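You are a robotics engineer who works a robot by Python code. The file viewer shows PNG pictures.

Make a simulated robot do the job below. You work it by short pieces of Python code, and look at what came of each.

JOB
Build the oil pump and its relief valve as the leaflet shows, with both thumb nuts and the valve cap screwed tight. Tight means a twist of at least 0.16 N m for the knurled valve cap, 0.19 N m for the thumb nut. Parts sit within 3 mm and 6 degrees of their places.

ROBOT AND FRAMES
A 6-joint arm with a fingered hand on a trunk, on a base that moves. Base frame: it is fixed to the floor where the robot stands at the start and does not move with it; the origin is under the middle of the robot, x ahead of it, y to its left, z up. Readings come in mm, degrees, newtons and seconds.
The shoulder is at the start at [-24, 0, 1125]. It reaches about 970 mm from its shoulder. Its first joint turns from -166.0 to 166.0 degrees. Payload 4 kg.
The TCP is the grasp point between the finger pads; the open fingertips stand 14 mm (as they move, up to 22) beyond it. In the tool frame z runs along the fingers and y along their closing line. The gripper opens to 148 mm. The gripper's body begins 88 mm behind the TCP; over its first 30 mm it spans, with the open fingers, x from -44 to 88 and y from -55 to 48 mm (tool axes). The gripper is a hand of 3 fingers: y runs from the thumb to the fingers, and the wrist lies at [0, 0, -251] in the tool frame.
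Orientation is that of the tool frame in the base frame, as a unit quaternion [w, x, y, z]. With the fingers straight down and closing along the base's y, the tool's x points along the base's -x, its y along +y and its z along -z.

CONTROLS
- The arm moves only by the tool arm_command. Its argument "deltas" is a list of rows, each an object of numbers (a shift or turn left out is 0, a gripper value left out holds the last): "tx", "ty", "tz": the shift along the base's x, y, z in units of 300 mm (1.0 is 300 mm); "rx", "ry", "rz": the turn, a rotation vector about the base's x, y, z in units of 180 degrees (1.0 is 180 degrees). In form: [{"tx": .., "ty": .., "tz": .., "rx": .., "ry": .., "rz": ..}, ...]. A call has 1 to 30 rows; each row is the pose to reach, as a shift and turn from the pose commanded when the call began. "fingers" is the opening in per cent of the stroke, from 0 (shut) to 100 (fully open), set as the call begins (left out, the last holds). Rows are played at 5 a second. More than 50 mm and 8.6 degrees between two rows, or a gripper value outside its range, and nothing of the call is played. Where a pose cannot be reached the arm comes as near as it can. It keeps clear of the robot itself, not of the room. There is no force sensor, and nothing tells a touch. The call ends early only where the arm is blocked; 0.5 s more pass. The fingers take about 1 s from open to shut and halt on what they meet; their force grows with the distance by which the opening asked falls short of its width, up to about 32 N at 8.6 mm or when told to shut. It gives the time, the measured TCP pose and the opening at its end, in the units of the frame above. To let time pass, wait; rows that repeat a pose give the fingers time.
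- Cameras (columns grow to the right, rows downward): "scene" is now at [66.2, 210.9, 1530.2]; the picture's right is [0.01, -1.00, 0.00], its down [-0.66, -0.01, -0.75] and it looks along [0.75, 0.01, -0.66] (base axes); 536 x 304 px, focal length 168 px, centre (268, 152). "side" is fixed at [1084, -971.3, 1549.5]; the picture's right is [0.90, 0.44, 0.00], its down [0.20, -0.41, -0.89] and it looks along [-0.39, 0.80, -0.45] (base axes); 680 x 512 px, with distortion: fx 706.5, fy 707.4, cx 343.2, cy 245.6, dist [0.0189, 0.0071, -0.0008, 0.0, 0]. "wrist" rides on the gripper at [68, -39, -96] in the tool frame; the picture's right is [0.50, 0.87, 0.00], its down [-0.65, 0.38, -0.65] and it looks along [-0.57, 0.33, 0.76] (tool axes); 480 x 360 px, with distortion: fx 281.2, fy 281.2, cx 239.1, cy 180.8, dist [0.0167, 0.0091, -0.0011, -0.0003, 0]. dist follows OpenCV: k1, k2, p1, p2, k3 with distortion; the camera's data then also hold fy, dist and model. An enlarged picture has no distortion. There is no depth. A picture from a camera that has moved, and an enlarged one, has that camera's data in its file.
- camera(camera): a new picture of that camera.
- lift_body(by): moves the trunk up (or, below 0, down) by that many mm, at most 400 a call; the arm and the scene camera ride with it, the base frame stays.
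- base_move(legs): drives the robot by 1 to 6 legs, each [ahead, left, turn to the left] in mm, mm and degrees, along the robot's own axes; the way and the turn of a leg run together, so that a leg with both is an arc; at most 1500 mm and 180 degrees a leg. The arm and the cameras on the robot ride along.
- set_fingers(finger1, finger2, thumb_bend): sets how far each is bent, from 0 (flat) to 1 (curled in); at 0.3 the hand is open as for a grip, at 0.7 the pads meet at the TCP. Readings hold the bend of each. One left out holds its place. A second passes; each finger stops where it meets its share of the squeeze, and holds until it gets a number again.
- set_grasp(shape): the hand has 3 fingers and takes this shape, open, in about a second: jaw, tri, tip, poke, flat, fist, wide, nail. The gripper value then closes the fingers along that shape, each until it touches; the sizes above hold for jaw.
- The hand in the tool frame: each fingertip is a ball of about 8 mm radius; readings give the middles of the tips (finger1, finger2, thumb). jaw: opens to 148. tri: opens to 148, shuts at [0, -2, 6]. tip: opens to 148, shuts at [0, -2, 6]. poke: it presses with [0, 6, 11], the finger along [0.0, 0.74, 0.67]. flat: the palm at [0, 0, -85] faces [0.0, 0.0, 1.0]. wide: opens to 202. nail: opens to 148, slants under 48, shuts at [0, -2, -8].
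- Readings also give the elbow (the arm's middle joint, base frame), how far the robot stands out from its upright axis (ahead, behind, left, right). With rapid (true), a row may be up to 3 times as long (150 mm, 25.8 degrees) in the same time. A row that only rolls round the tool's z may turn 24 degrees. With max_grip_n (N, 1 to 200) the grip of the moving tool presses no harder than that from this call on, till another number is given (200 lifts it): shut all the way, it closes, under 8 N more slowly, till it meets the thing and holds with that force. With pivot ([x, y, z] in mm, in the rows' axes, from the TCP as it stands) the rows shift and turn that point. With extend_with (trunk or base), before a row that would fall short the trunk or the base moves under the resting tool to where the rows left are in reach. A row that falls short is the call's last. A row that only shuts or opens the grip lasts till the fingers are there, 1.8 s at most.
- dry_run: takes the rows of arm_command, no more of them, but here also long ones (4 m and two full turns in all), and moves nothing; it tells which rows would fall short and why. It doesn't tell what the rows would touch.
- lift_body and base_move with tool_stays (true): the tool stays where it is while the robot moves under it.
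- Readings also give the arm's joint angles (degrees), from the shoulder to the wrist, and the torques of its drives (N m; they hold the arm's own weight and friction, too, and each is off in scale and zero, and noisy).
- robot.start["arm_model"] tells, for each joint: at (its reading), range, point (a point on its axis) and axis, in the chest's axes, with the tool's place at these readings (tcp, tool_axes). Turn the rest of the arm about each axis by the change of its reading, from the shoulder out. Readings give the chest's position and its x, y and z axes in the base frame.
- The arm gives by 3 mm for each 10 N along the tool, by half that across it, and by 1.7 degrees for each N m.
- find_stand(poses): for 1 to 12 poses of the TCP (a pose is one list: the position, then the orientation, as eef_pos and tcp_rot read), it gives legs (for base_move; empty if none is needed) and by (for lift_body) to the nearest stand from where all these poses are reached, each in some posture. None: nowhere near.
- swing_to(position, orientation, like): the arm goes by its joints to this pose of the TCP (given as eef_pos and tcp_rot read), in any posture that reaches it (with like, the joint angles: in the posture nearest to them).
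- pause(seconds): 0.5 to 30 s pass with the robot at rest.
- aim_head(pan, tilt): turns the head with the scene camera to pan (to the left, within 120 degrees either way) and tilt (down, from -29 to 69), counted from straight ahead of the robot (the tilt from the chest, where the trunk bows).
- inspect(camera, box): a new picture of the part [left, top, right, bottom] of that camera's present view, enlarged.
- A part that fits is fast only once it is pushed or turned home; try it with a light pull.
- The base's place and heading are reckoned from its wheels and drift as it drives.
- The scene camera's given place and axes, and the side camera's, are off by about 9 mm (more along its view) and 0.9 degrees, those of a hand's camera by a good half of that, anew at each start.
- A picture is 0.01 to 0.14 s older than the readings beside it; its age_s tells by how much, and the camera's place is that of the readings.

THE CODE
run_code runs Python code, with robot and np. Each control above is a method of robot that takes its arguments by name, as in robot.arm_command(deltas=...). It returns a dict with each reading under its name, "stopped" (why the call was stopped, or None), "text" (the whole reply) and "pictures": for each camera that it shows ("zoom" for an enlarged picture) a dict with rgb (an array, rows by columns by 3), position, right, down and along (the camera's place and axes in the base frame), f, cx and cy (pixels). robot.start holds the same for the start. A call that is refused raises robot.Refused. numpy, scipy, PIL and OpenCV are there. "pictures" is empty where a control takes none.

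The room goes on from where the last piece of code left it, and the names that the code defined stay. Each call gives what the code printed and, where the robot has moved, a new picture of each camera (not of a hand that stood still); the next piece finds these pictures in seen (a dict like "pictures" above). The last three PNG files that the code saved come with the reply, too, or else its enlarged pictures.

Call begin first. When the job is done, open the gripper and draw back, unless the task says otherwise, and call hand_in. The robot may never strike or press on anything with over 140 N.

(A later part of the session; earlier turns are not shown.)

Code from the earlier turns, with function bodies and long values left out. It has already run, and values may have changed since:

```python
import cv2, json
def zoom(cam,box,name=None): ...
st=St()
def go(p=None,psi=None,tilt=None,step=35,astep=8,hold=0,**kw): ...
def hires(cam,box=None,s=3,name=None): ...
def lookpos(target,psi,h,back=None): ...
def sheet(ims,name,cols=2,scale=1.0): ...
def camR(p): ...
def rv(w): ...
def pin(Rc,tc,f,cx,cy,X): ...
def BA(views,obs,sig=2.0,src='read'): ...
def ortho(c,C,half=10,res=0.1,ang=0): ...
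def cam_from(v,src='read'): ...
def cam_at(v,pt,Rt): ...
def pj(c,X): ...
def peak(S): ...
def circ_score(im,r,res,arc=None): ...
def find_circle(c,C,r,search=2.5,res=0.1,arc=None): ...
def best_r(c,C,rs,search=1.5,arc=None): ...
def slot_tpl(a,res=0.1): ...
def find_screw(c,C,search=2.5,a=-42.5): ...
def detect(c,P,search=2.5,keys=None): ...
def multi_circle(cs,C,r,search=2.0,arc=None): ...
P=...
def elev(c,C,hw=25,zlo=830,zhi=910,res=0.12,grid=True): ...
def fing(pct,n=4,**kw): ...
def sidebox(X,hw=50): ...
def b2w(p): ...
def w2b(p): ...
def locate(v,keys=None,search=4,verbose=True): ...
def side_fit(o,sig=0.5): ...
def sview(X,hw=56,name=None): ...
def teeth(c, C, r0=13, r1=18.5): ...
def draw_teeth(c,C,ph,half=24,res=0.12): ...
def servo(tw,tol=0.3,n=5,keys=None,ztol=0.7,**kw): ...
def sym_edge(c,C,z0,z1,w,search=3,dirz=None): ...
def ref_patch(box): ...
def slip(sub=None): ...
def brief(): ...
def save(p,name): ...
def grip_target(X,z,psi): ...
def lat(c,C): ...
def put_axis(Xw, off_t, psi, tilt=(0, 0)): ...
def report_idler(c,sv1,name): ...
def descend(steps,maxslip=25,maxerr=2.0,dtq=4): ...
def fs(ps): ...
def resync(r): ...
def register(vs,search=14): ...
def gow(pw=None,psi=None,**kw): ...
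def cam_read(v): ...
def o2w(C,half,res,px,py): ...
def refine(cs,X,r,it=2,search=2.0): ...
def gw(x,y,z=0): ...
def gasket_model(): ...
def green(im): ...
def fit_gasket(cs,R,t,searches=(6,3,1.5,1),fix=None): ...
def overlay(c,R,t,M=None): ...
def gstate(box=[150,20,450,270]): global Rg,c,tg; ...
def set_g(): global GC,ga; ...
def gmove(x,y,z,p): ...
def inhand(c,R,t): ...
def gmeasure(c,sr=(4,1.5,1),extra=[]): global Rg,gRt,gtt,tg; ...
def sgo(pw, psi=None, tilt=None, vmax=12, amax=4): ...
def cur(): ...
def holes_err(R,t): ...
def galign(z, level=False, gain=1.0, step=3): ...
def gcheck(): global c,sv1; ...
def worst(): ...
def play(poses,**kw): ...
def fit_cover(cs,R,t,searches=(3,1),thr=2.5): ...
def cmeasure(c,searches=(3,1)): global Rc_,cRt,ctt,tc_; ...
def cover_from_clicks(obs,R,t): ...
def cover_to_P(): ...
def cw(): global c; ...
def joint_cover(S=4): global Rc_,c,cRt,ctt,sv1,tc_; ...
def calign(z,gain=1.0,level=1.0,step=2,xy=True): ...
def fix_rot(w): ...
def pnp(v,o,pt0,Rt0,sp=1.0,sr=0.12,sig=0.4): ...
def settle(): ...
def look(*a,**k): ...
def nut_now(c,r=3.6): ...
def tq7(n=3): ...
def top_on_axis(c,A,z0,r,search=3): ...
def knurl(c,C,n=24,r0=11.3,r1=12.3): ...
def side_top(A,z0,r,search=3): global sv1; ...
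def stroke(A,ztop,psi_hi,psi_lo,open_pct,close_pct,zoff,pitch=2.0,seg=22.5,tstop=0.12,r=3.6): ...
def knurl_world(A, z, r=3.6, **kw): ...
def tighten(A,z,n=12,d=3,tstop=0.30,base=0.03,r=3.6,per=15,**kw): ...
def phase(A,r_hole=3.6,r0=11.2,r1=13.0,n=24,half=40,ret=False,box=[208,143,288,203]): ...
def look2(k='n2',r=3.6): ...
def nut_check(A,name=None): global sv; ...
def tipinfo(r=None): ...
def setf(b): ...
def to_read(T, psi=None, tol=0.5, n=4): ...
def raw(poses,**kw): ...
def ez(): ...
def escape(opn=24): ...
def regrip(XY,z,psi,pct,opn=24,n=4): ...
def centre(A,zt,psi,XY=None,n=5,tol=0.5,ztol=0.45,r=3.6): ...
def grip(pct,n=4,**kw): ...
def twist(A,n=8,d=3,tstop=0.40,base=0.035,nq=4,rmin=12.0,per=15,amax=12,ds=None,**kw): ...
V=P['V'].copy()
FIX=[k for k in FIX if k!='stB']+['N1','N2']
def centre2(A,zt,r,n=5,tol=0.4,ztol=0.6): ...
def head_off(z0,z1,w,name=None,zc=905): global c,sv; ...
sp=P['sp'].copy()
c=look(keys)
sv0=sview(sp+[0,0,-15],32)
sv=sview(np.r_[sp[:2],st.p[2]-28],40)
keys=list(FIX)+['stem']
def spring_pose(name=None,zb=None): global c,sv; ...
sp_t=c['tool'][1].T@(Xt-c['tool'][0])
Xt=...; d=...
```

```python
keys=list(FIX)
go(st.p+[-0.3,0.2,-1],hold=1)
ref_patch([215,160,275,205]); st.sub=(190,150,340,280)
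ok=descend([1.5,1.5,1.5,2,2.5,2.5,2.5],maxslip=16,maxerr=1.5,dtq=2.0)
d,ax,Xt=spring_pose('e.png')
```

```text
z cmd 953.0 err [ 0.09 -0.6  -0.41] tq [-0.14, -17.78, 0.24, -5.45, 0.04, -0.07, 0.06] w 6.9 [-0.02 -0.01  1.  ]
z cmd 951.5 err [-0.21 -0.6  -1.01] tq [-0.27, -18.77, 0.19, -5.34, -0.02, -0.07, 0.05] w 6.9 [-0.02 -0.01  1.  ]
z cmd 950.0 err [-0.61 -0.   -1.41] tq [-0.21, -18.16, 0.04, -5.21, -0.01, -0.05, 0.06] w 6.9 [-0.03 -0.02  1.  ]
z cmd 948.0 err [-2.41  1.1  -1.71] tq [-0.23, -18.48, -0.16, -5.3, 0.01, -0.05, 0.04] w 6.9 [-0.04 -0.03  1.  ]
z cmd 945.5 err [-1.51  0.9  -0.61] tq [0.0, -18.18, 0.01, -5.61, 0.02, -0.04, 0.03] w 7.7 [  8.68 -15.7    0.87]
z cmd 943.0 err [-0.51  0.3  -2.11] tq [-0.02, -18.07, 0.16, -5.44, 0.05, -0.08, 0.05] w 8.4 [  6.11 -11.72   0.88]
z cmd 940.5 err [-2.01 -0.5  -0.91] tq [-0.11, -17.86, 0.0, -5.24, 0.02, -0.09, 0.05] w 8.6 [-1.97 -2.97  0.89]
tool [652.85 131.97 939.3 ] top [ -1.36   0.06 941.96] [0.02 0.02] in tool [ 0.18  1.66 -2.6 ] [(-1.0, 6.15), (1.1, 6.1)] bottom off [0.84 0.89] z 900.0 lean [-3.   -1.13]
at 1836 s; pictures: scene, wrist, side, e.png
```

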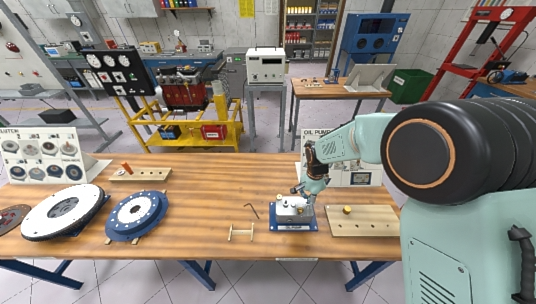

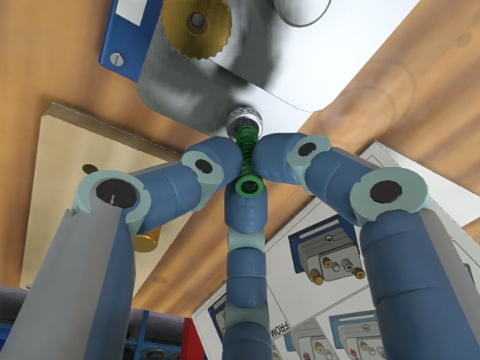

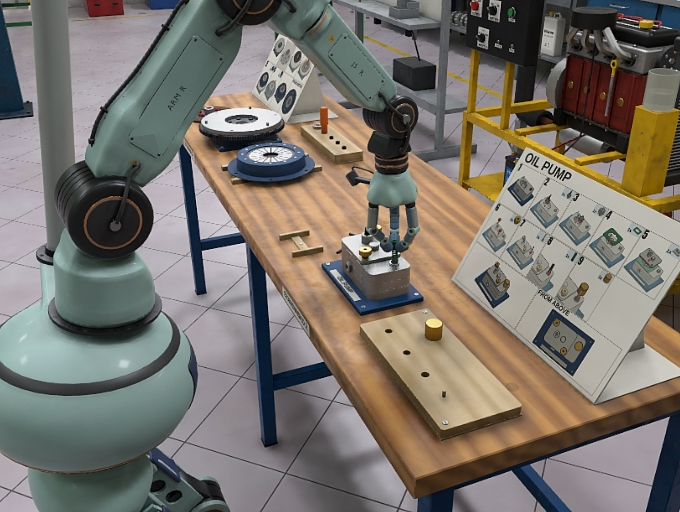

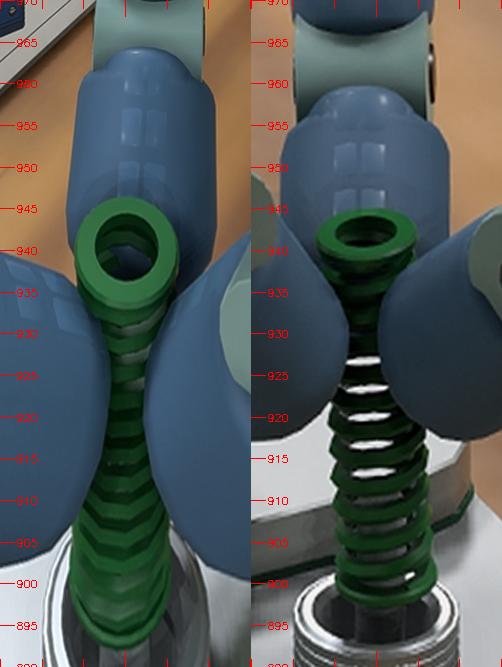

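```python
go(st.p+[1.2,-0.1,0],tilt=[0,0],astep=1,hold=1)
d,ax,Xt=spring_pose('e.png'); print(tipinfo())
```

```text
tool [653.98 131.86 939.13] top [ -0.18  -0.1  941.87] [0.02 0.02] in tool [ 0.17  1.53 -2.75] [(-1.0, 6.3), (0.2, 6.15)] bottom off [-0.17  1.04] z 899.9 lean [-0.02 -1.56]
r [12.4 11.4 10.2] an [ 29. 149. -87.] z [5.4 4.5 6.7] bend [0.68, 0.68, 0.68] w 8.6
at 1837 s; pictures: scene, wrist, side, e.png
```

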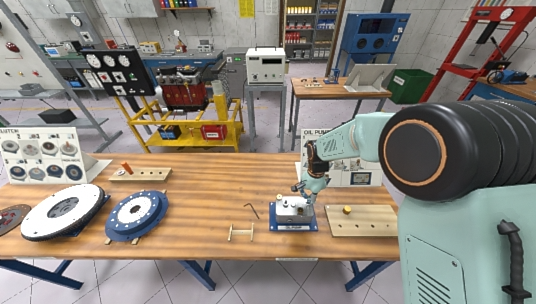

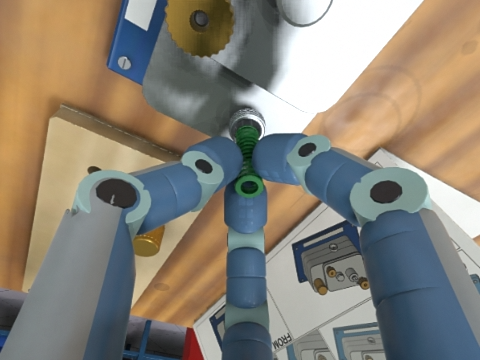

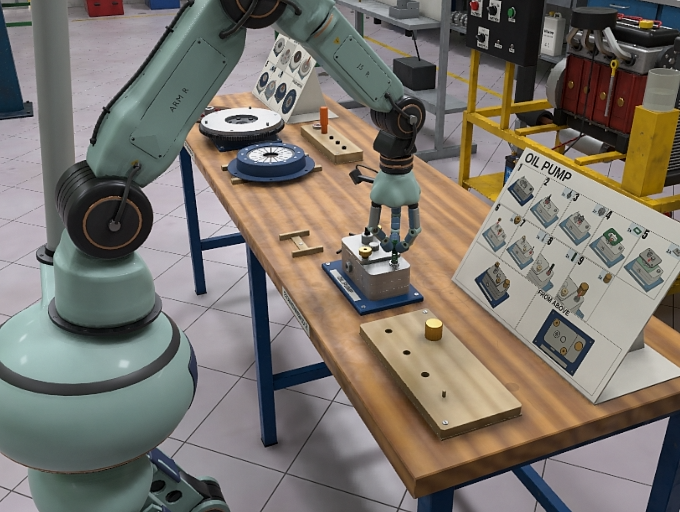

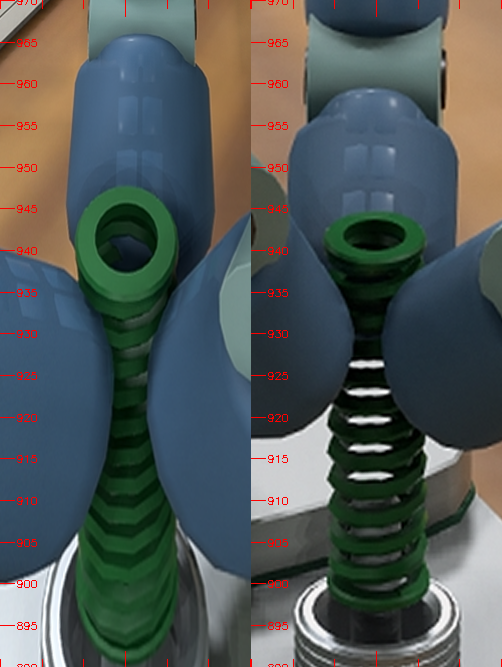

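```python
go(st.p+[0.1,0,0],tilt=[-1.2,0],astep=1,hold=1)
d,ax,Xt=spring_pose()
ref_patch([215,160,275,205]); st.sub=(190,150,340,280)
ok=descend([1.5,1.5,1.5,1.5,2,2],maxslip=22,maxerr=1.5,dtq=2.0)
c=look(keys); sv=sview(np.r_[V[:2],912],30,'s.png')
sheet([elev(cc,np.r_[V[:2],915],15,890,970,0.12) for cc in (c,sv)],'e.png')
```

```text
tool [655.01 132.29 939.43] top [  0.81   0.29 942.08] [0.12 0.12] in tool [ 0.12  1.44 -2.68] [(-1.14, 6.25), (0.9, 6.1)] bottom off [0.57 1.05] z 900.1 lean [ 0.33 -1.03]
z cmd 939.0 err [ 0.19  0.9  -1.41] tq [-0.27, -18.68, 0.33, -5.42, 0.03, -0.05, 0.01] w 8.6 [ 0.12 -0.13  1.  ]
z cmd 937.5 err [-0.01  0.5   0.09] tq [-0.02, -18.8, 0.02, -5.46, 0.0, 0.0, 0.02] w 8.9 [3.79 4.17 0.97]
z cmd 936.0 err [-0.01 -0.8  -1.31] tq [0.03, -18.87, 0.16, -5.12, 0.01, 0.04, -0.02] w 9.0 [14.26 13.68  0.88]
z cmd 934.5 err [ 0.99  1.1  -1.31] tq [0.0, -18.79, 0.26, -5.22, 0.0, 0.06, 0.02] w 8.9 [11.01 14.62  0.86]
z cmd 932.5 err [ 0.49  0.1  -3.41] tq [-0.34, -19.4, 0.29, -5.66, 0.01, 0.02, 0.05] w 8.7 [9.08 9.68 0.87]
z cmd 930.5 err [-0.31  1.   -2.21] tq [-0.23, -18.82, 0.04, -5.17, 0.01, 0.04, 0.03] w 8.1 [12.72  8.58  0.88]
tool [655.   132.65 929.3 ] -cmd [-0.69  1.21 -1.2 ] rot [-0.2   0.04 -0.45] sd [0.14 0.23 0.74] {'sFR': 0.1, 'N1': 0.0}
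at 1842 s; pictures: scene, wrist, side, s.png, e.png
```

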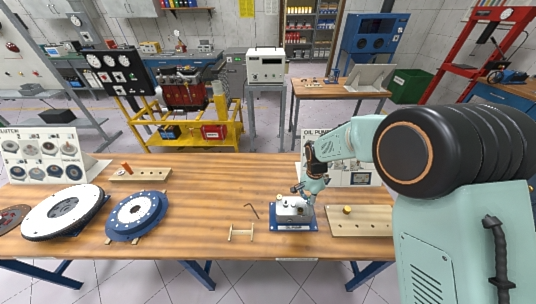

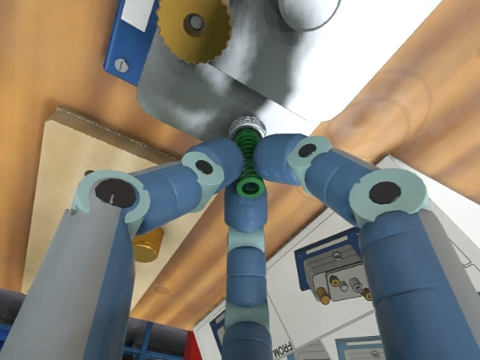

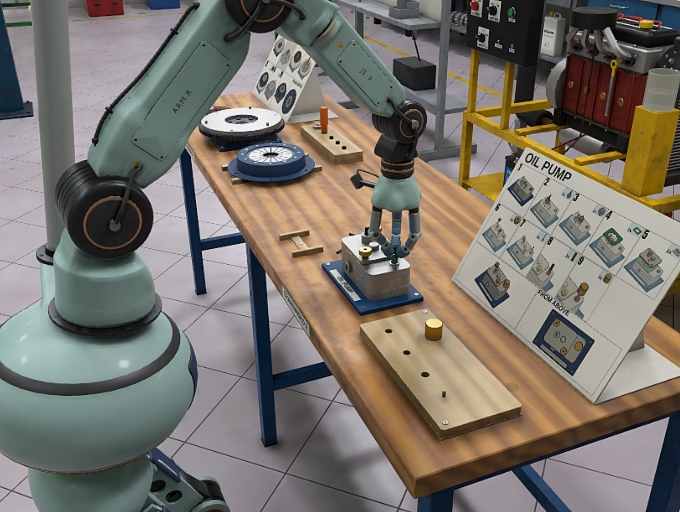

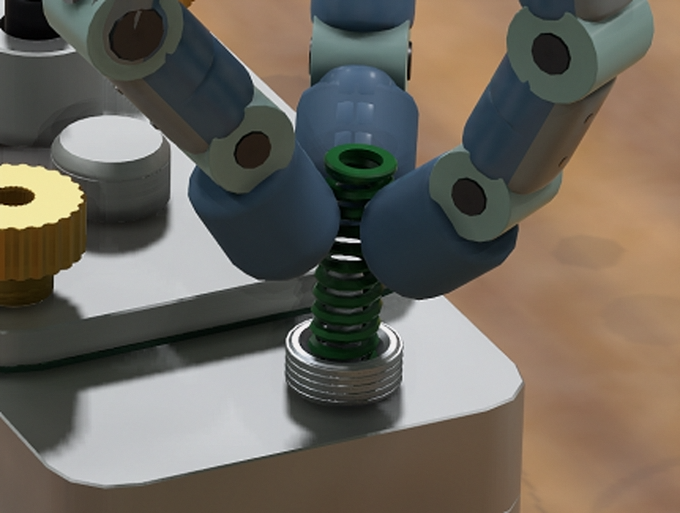

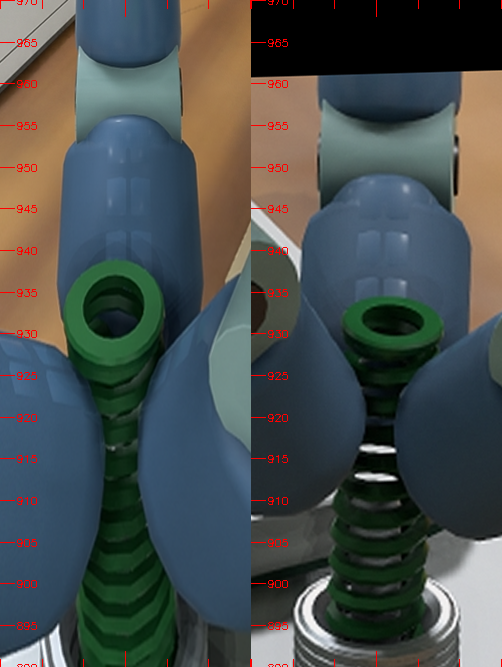

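```python
go(st.p+[-1.3,-0.9,0],tilt=[-0.5,0],hold=1)
ref_patch([215,160,275,205]); st.sub=(190,150,340,280)
ok=descend([2,2.5,2.5,2.5,2,1.5],maxslip=25,maxerr=1.5,dtq=2.0)
sv0=sview(np.r_[V[:2],908],28)
if ok:
    grip(11,n=4); grip(16,n=3)
    go(st.p+[0,0,22],tilt=[0,0],step=6,hold=1)
c=look(keys); sv=sview(np.r_[V[:2],908],28); sheet([sv0,sv],'s.png')
sheet([elev(cc,np.r_[V[:2],905],15,885,935,0.1) for cc in (c,sv)],'e.png')
z1=zoom('wrist',[190,100,300,190],'z1.png')
```

```text
z cmd 928.5 err [ 0.39  1.1  -0.71] tq [-0.16, -18.89, 0.06, -4.79, 0.03, 0.18, 0.02] w 8.0 [0.01 1.79 0.99]
z cmd 926.0 err [-1.41 -0.5  -2.21] tq [-0.05, -19.48, 0.17, -4.74, 0.09, 0.13, -0.02] w 7.6 [-11.16 -14.19   0.86]
z cmd 923.5 err [-1.21  1.6  -2.11] tq [-0.09, -18.83, 0.09, -4.66, 0.03, 0.11, 0.03] w 7.6 [-12.61 -13.61   0.84]
z cmd 921.0 err [-0.51  1.2  -1.61] tq [-0.22, -19.74, 0.11, -4.95, 0.04, -0.01, 0.02] w 7.6 [ -8.39 -11.15   0.89]
z cmd 919.0 err [-0.81  0.5  -1.91] tq [-0.07, -19.15, 0.38, -5.42, 0.05, 0.03, 0.03] w 7.6 [ -8.8  -11.61   0.89]
z cmd 917.5 err [-0.91  0.9  -1.11] tq [-0.03, -18.75, 0.3, -5.1, 0.08, 0.22, 0.01] w 7.6 [-12.15 -13.79   0.85]
grip z 916.6 ez -0.9 -19.06 r [16.3 16.3 15.4] an [ 29. 151. -90.] z [6.5 5.9 6.5] bend [0.66, 0.66, 0.65] w 16.5
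grip z 916.6 ez -0.9 -19.18 r [19.1 19.7 20. ] an [ 33. 149. -89.] z [5.4 5.9 5.9] bend [0.64, 0.64, 0.63] w 24.2
tool [653.25 131.23 939.09] -cmd [-1.14  0.69 -0.41] rot [-0.12  0.04 -0.52] sd [0.23 0.24 0.34] {'sFR': 0.0, 'tBL': 0.1, 'cap': 0.1}
at 1852 s; pictures: scene, wrist, side, s.png, e.png, z1.png
```

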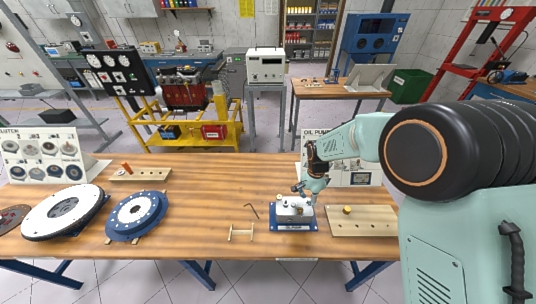

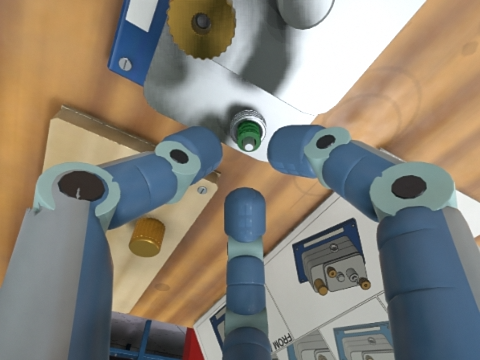

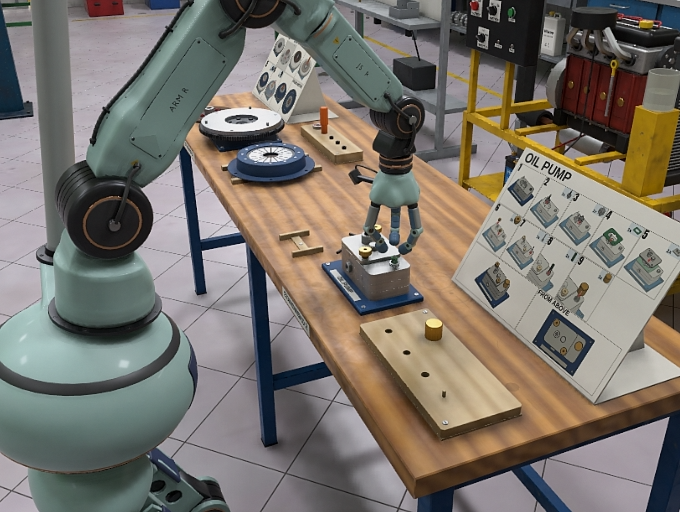

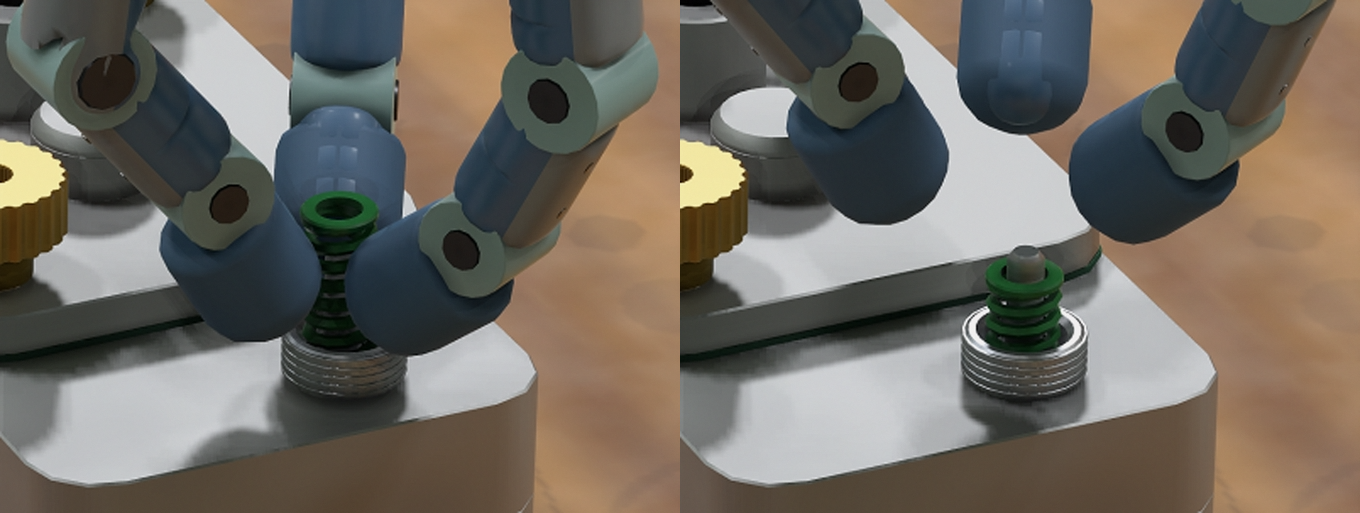

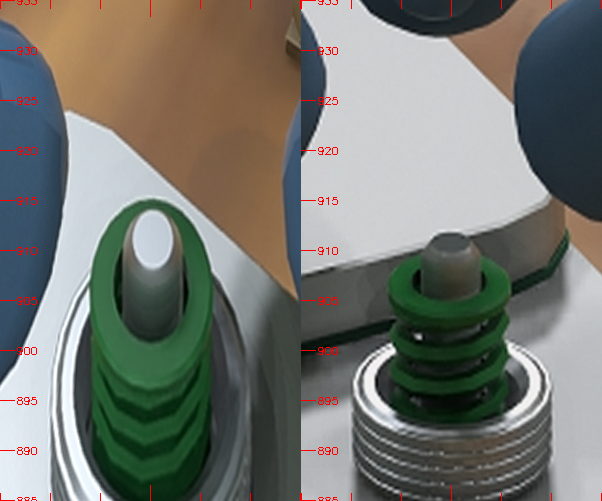

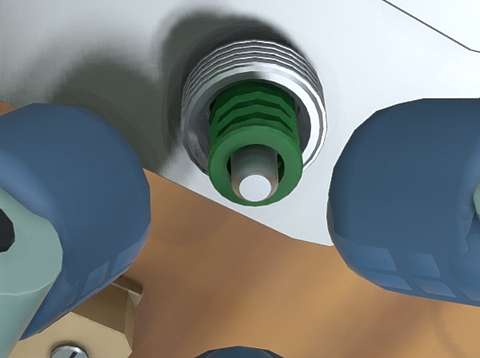

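```python
cap=P['cap'].copy()
sgo([V[0],V[1],965],vmax=20)
fing(32,n=2)
sgo([cap[0]+1.0,cap[1]+1.5,965],vmax=30)
sgo([cap[0]+1.0,cap[1]+1.5,895],vmax=20)
c=look(keys)
sv=sview(cap+[0,0,-10],30,'s.png'); z1=zoom('wrist',[180,80,310,180],'z1.png')
sheet([elev(cc,np.r_[cap[:2],850],20,830,885,0.1) for cc in (c,sv)],'e.png')
```

```text
tool [778.65   6.52 895.37] -cmd [-1.51 -0.25 -1.13] rot [-0.24 -0.05 -0.54] sd [0.12 0.1  0.12] {'tBL': 0.1, 'cap': 0.3, 'tI': 0.2}
at 1858 s; pictures: scene, wrist, side, s.png, z1.png, e.png
```

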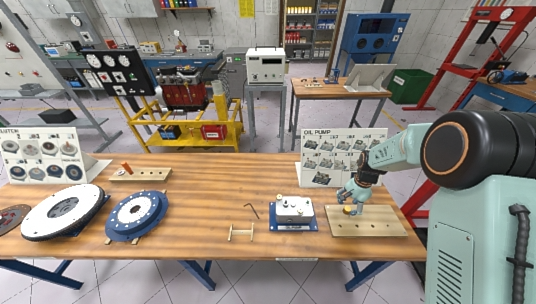

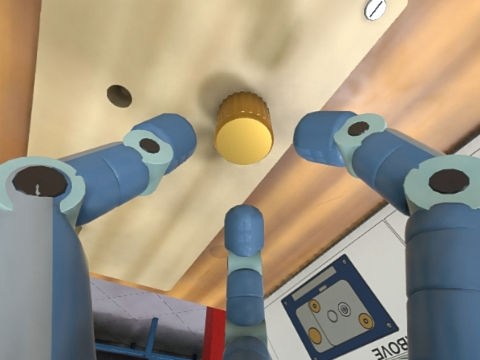

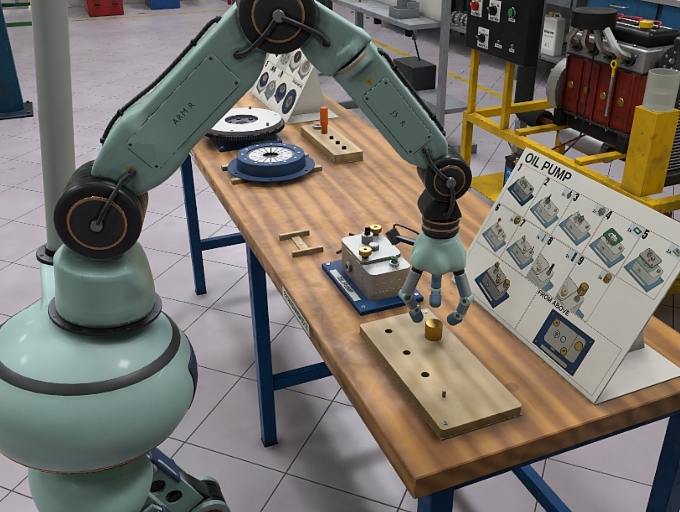

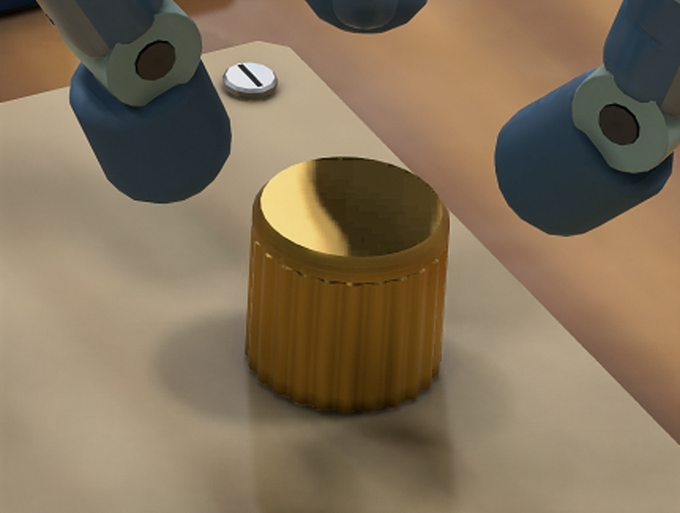

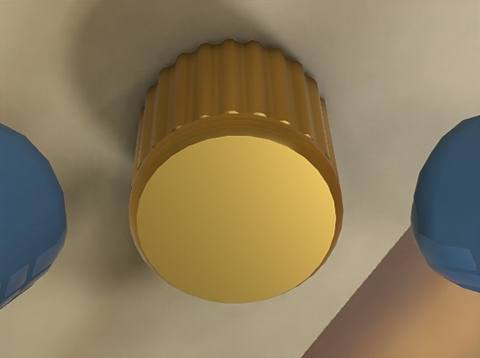

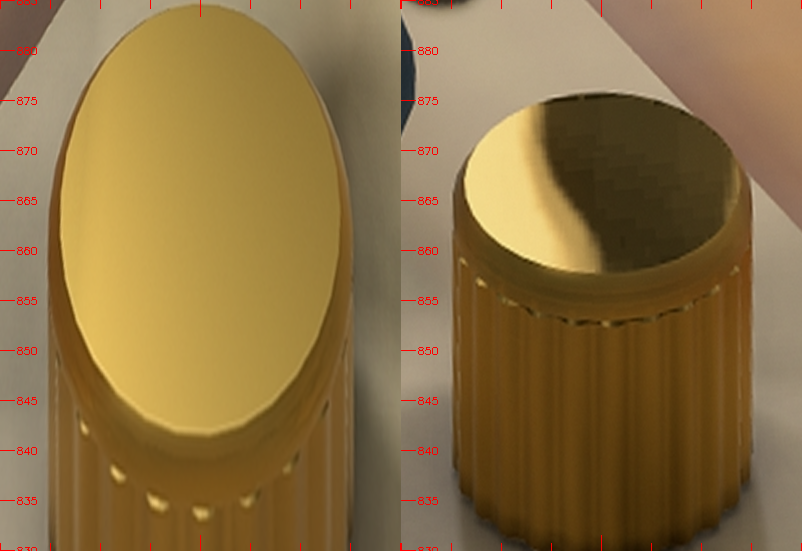

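```python
def centre2(A,zt,r,n=5,tol=0.4,ztol=0.6,box=[185,115,305,225]):
    for i in range(n):
        settle(); v=dict(zoom('wrist',box)); v['read']=st.r; cc=cam_read(v)
        X,s=find_circle(cc,A,r,4.5); e=np.r_[(X-cc['tool'][0])[:2],zt-st.r['eef_pos'][2]]
        if np.linalg.norm(e[:2])<tol and abs(e[2])<ztol: break
        if i<n-1: go(st.p+e*0.85,step=4,hold=1)
    print('centre',i,e.round(2),'score %.1f'%s,'cmd',st.p.round(1),'tq2',st.r['joint torques'][1])
go(st.p+[-1,-0.3,-22],step=6,hold=1)
centre2(cap,868,13.9,n=3)
centre2(cap,863,13.9)
grip(22,n=3,max_grip_n=14.)
grip(8,n=6,max_grip_n=14.)
FIX.remove('cap'); keys=list(FIX)
for dz in (3,6,12,20):
    go(st.p+[0,0,dz],step=4); brief(); print(tipinfo())
sv=sview(np.r_[cap[:2],st.p[2]-12],35,'s.png')
z1=zoom('wrist',[180,110,310,230],'z1.png')
```

```text
centre 2 [-0.94 -0.33  0.8 ] score 3.4 cmd [779.    4.9 870.5] tq2 -20.01
centre 4 [0.32 0.31 0.3 ] score 4.4 cmd [780.4   4.7 864.6] tq2 -20.07
grip z 862.6 ez -2.0 -20.38 r [23.9 23.1 23.1] an [ 32. 148. -90.] z [6.  5.9 4.2] bend [0.61, 0.61, 0.61] w 34.3
grip z 862.4 ez -2.2 -20.62 r [20.8 19.3 19.6] an [ 29. 150. -89.] z [5.6 5.5 5. ] bend [0.64, 0.64, 0.63] w 26.4
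z cmd 867.6 err [-0.4   0.24 -1.45] tq [0.72, -20.74, 0.07, -5.07, -0.03, 0.13, 0.05] w 26.4 r [20.8 19.3 19.6] an [ 29. 150. -89.] z [5.6 5.5 5. ] bend [0.64, 0.64, 0.63] w 26.4
z cmd 873.6 err [-1.9  -0.06 -0.95] tq [0.82, -20.39, 0.26, -5.14, 0.02, 0.09, 0.03] w 26.4 r [20.8 19.3 19.6] an [ 29. 150. -89.] z [5.6 5.5 5. ] bend [0.64, 0.64, 0.63] w 26.4
z cmd 885.6 err [-0.7   0.54 -0.95] tq [0.7, -20.03, 0.25, -5.39, 0.05, 0.12, 0.01] w 26.4 r [19.9 19.3 19.6] an [ 32. 150. -89.] z [5.4 5.5 5. ] bend [0.64, 0.64, 0.63] w 26.4
z cmd 905.6 err [-0.6   2.14 -1.45] tq [0.74, -19.93, 0.17, -5.18, 0.03, 0.06, 0.02] w 26.3 r [19.9 20.5 19.6] an [ 32. 151. -89.] z [5.4 5.3 5. ] bend [0.64, 0.64, 0.63] w 26.3
at 1873 s; pictures: scene, wrist, side, s.png, z1.png
```

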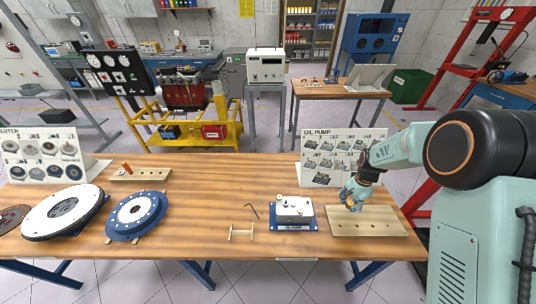

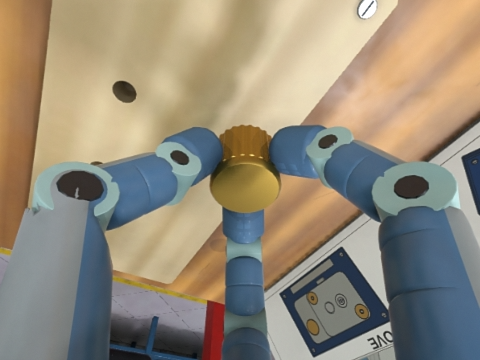

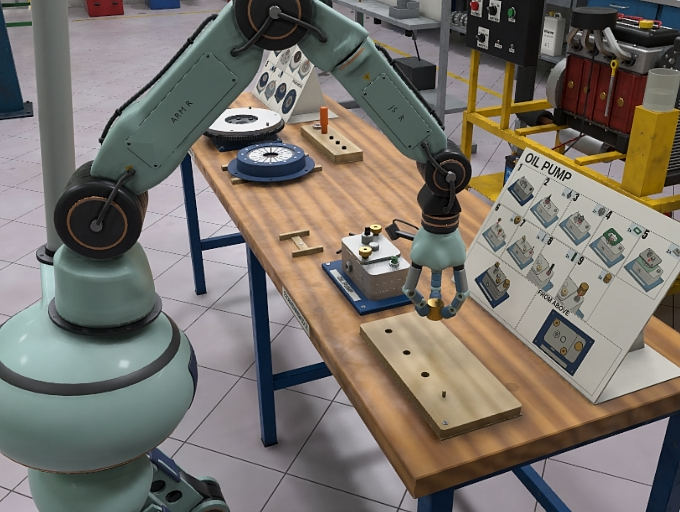

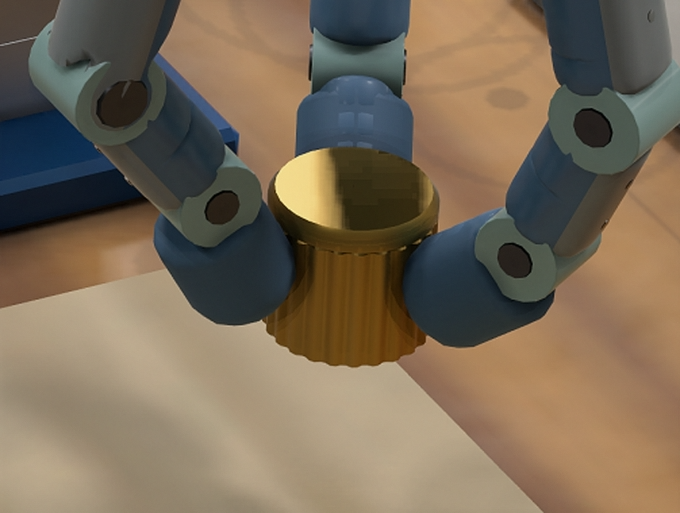

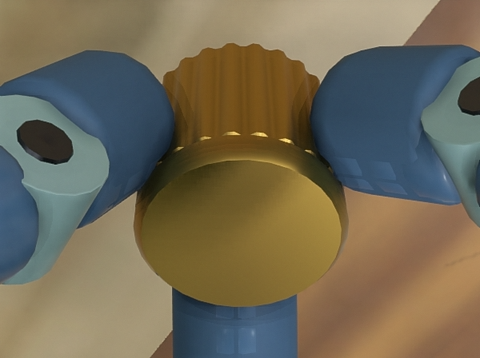

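```python
sgo([cap[0],cap[1],970],vmax=18)
sgo([V[0],V[1],970],vmax=22)
sgo([V[0],V[1],941],vmax=8)
cap_t=np.array([0,0,-5.])
def cap_pose(name=None,verbose=True):
    global c,sv
    c=look(keys,verbose=verbose); pt,Rt=c['tool']
    sv=sview(np.r_[V[:2],pt[2]-15],34)
    Xt,e=refine([c,sv],pt+Rt@cap_t,13.9,it=3,search=3)
    z=Xt[2]-28; ob=[]
    for cc in (c,sv):
        dd=cc['position']-Xt; az=np.degrees(np.arctan2(dd[1],dd[0]))
        im=ortho(cc,np.r_[Xt[:2],z],20,0.08).copy(); m=im.shape[0]//2
        cv2.circle(im,(m,m),int(round(15/0.08)),(255,0,0),1); ob.append(im)
    print('top',Xt-np.r_[V[:2],0],e,'in tool',Rt.T@(Xt-pt))
    if name: sheet(ob+[elev(cc,np.r_[V[:2],915],20,890,955,0.1) for cc in (c,sv)],name)
    return Xt
Xt=cap_pose('e.png'); cap_t=c['tool'][1].T@(Xt-c['tool'][0]); save(sv,'s.png')
```

```text
tool [654.77 132.56 941.35] -cmd [-1.81  0.34 -1.15] rot [-0.09 -0.02 -0.48] sd [0.27 0.28 0.35] {'sFR': 0.0, 'tBL': 0.0}
top [ -0.15  -0.74 945.91] [0.13 0.13] in tool [-0.18  0.04 -4.55]
at 1879 s; pictures: scene, wrist, side, e.png, s.png
```

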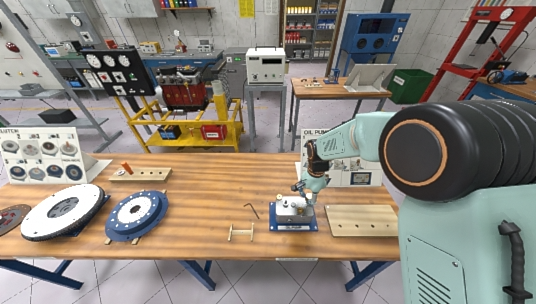

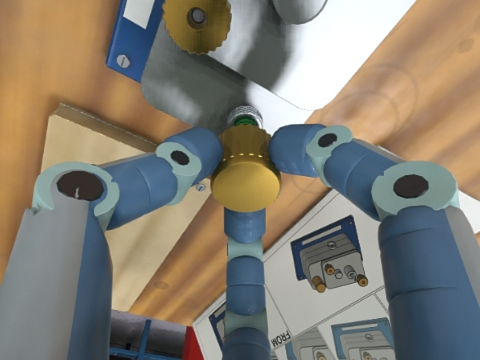

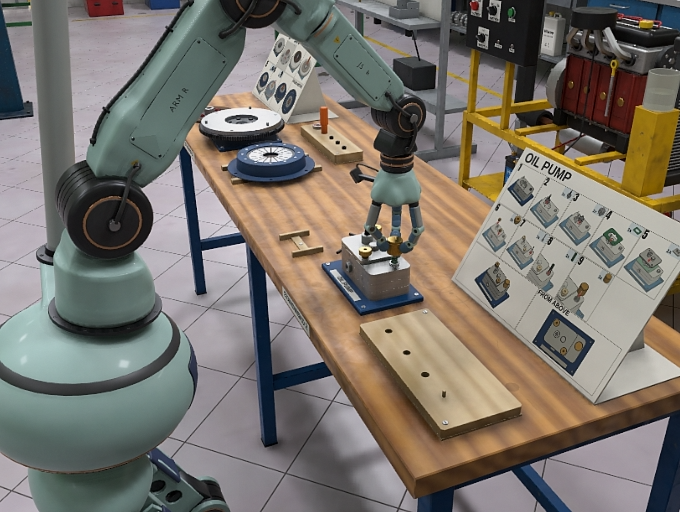

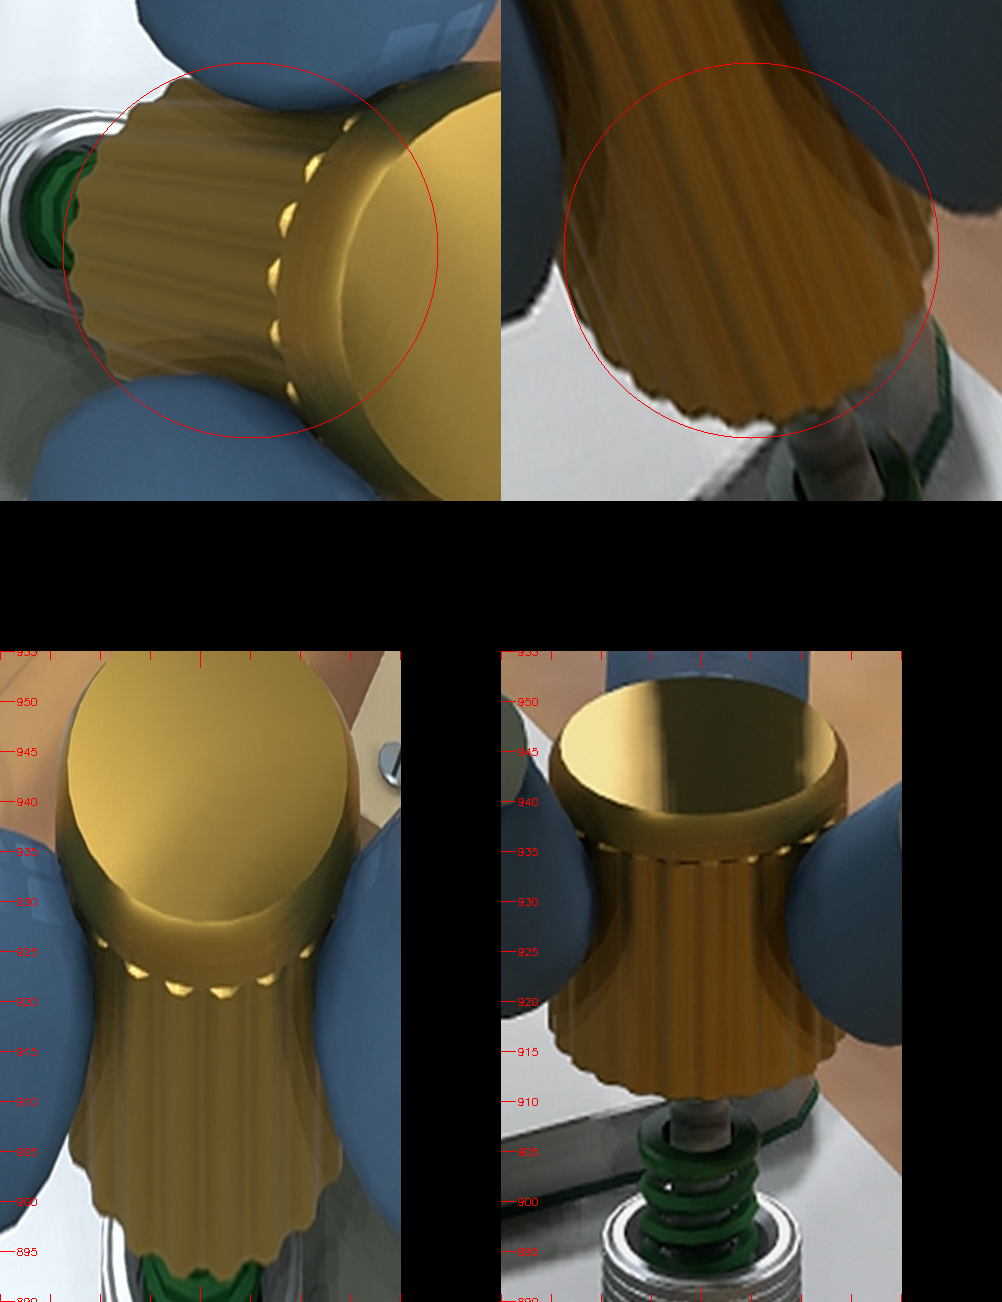

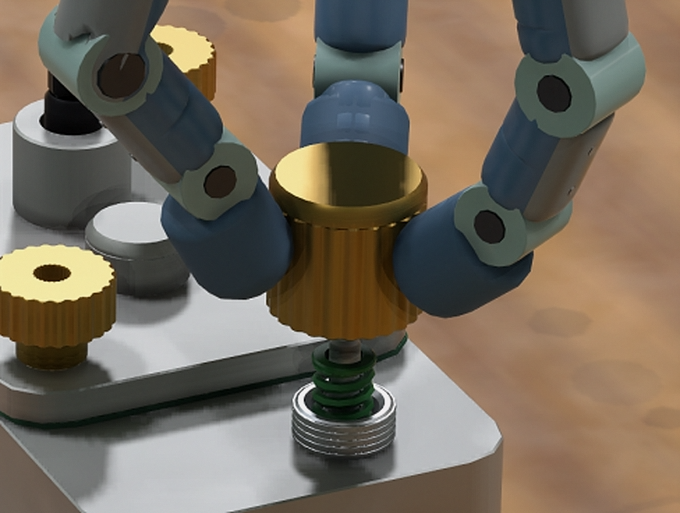

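```python
go(st.p+[0.15,0.7,-3],hold=1)
ref_patch([200,130,290,200]); st.sub=(160,110,320,200)
ok=descend([4,4,3,2,2],maxslip=25,maxerr=2,dtq=3.0)
Xt=cap_pose('e.png'); save(sv,'s.png')
```

```text
z cmd 935.5 err [-0.86  0.03 -0.81] tq [-0.16, -19.22, 0.24, -5.6, 0.0, 0.01, 0.03] w 25.7 [-0.24  0.19  0.99]
z cmd 931.5 err [-1.26  0.03 -1.31] tq [-0.14, -19.77, 0.28, -5.53, 0.03, 0.03, 0.01] w 25.7 [-0.27  0.21  0.98]
z cmd 928.5 err [-0.26  0.63 -2.81] tq [0.12, -20.05, 0.17, -5.39, 0.08, -0.04, 0.0] w 25.7 [-1.25 -0.8   0.98]
z cmd 926.5 err [ 0.04  0.83 -1.41] tq [-0.29, -19.42, 0.25, -5.3, 0.03, -0.02, 0.02] w 25.7 [-1.29 -0.81  0.98]
z cmd 924.5 err [-0.86  0.63 -1.11] tq [0.13, -19.54, 0.05, -5.4, 0.1, -0.04, -0.03] w 26.4 [ 0.11 -0.25  0.94]
tool [655.72 133.62 922.8 ] -cmd [-1.   0.7 -1.7] rot [-0.22  0.   -0.53] sd [0.07 0.09 0.31] {'sFR': 0.2, 'tBL': 0.2, 'N1': 0.1}
top [  1.11   1.04 927.5 ] [0.21 0.21] in tool [ 0.07  0.77 -4.7 ]
at 1884 s; pictures: scene, wrist, side, e.png, s.png
```

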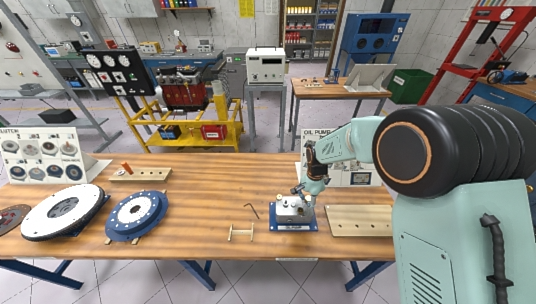

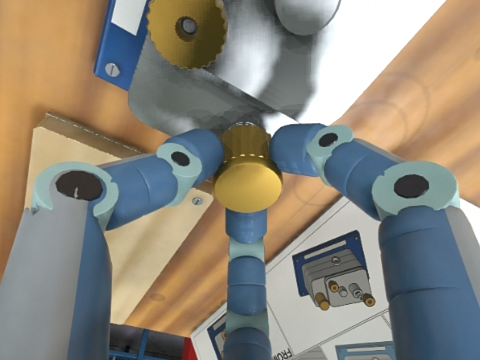

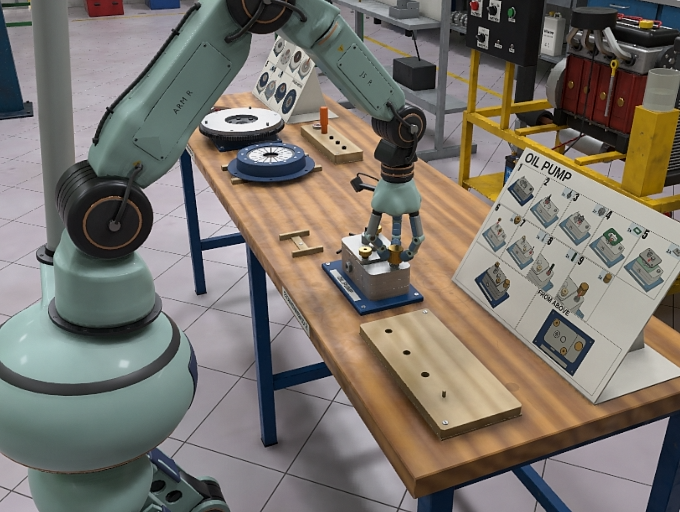

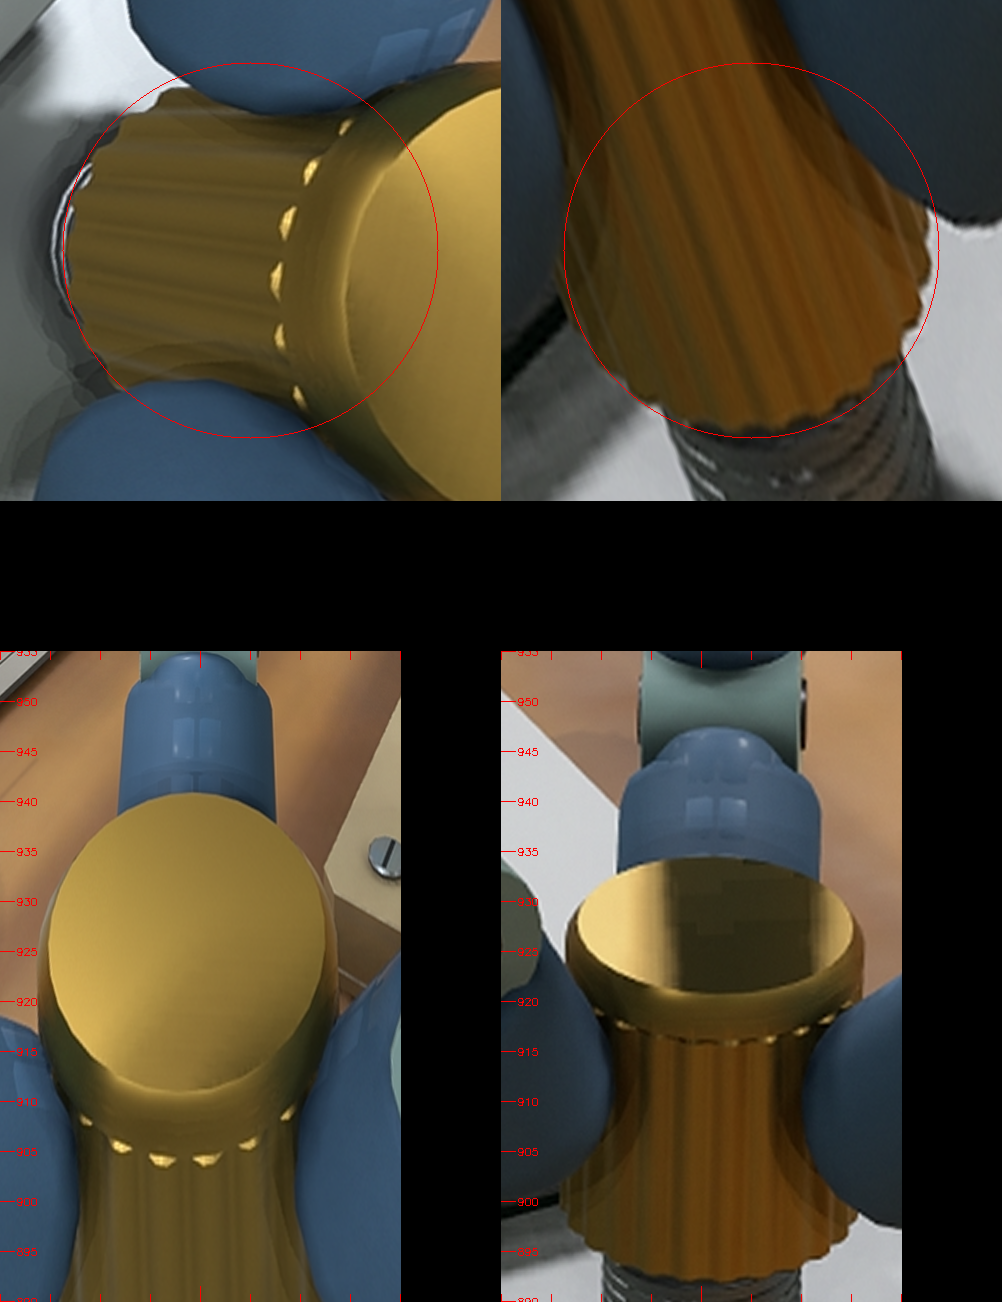

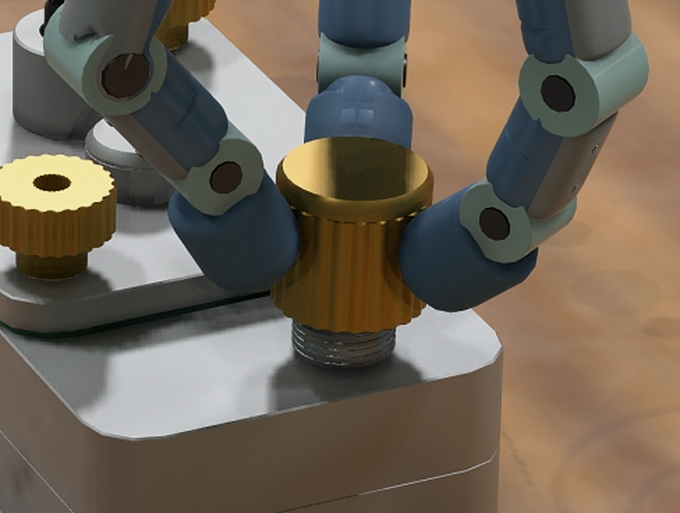

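```python
go(st.p+[-0.8,-0.7,0],hold=1)
ref_patch([200,130,290,200]); st.sub=(160,110,320,200)
t0=tq7(3); print(t0)
for i in range(7):
    go(st.p+[0,0,-1],hold=0); t=tq7(2); z=side_top(np.r_[V[:2],0],st.r['eef_pos'][2]+4.5,13.9)
    print('cmd %.1f z %.1f'%(st.p[2],st.r['eef_pos'][2]),(t-t0).round(2),'top %.2f lat %.2f'%z[:2],slip(),tipinfo())
    if t[1]-t0[1]>2.5: break
Xt=cap_pose(); save(sv,'s.png')
```

```text
[ -0.19 -19.51   0.12  -5.57   0.03   0.03   0.02]
cmd 923.5 z 922.3 [ 0.05  0.02 -0.   -0.05  0.01 -0.01  0.01] top 926.44 lat 0.12 [-3.96 -1.6   0.85] r [19.7 19.9 20.3] an [ 30. 153. -90.] z [5.8 5.2 5.5] bend [0.64, 0.64, 0.63] w 26.2
cmd 922.5 z 920.8 [ 0.07  0.01  0.04  0.11  0.01  0.   -0.  ] top 925.55 lat 0.01 [-4.19 -2.26  0.89] r [19.7 19.7 20.3] an [ 30. 150. -90.] z [5.8 5.3 5.5] bend [0.64, 0.64, 0.63] w 26.2
cmd 921.5 z 919.8 [ 0.03 -0.05 -0.05  0.01 -0.02 -0.02  0.03] top 924.24 lat 0.20 [-7.29 -4.35  0.92] r [20.6 19.7 20.3] an [ 28. 150. -90.] z [6.4 5.3 5.5] bend [0.64, 0.64, 0.63] w 25.9
cmd 920.5 z 919.3 [ 0.13 -0.04  0.1   0.05  0.01 -0.01 -0.01] top 922.95 lat 0.20 [-7.31 -4.36  0.92] r [20.6 19.7 20.3] an [ 28. 150. -90.] z [6.4 5.3 5.5] bend [0.64, 0.64, 0.63] w 25.9
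cmd 919.5 z 918.8 [-0.08  0.02  0.14  0.35  0.06  0.12  0.03] top 922.42 lat 0.37 [-6.86 -4.26  0.94] r [20.6 19.7 20.5] an [ 28. 150. -89.] z [6.4 5.3 5.1] bend [0.64, 0.64, 0.63] w 25.9
cmd 918.5 z 915.7 [-0.08  0.71  0.1   0.82  0.04  0.23  0.02] top 921.60 lat 0.09 [-6.39 -1.53  0.92] r [19.8 19.7 19.4] an [ 29. 150. -89.] z [5.1 5.3 5.2] bend [0.64, 0.64, 0.63] w 26.3
cmd 917.5 z 915.7 [0.02 0.71 0.08 0.87 0.04 0.24 0.02] top 921.60 lat 0.09 [-6.36 -1.5   0.92] r [19.8 19.7 19.4] an [ 29. 150. -89.] z [5.1 5.3 5.2] bend [0.64, 0.64, 0.63] w 26.3
tool [654.8  133.3  917.05] -cmd [-1.13  1.09 -0.45] rot [-0.17 -0.01 -0.5 ] sd [0.07 0.09 0.29] {'sFR': 0.1, 'tBL': 0.1, 'N1': 0.0}
top [  0.07   0.04 921.62] [0.01 0.01] in tool [-0.3   0.19 -4.57]
at 1897 s; pictures: scene, wrist, side, s.png
```

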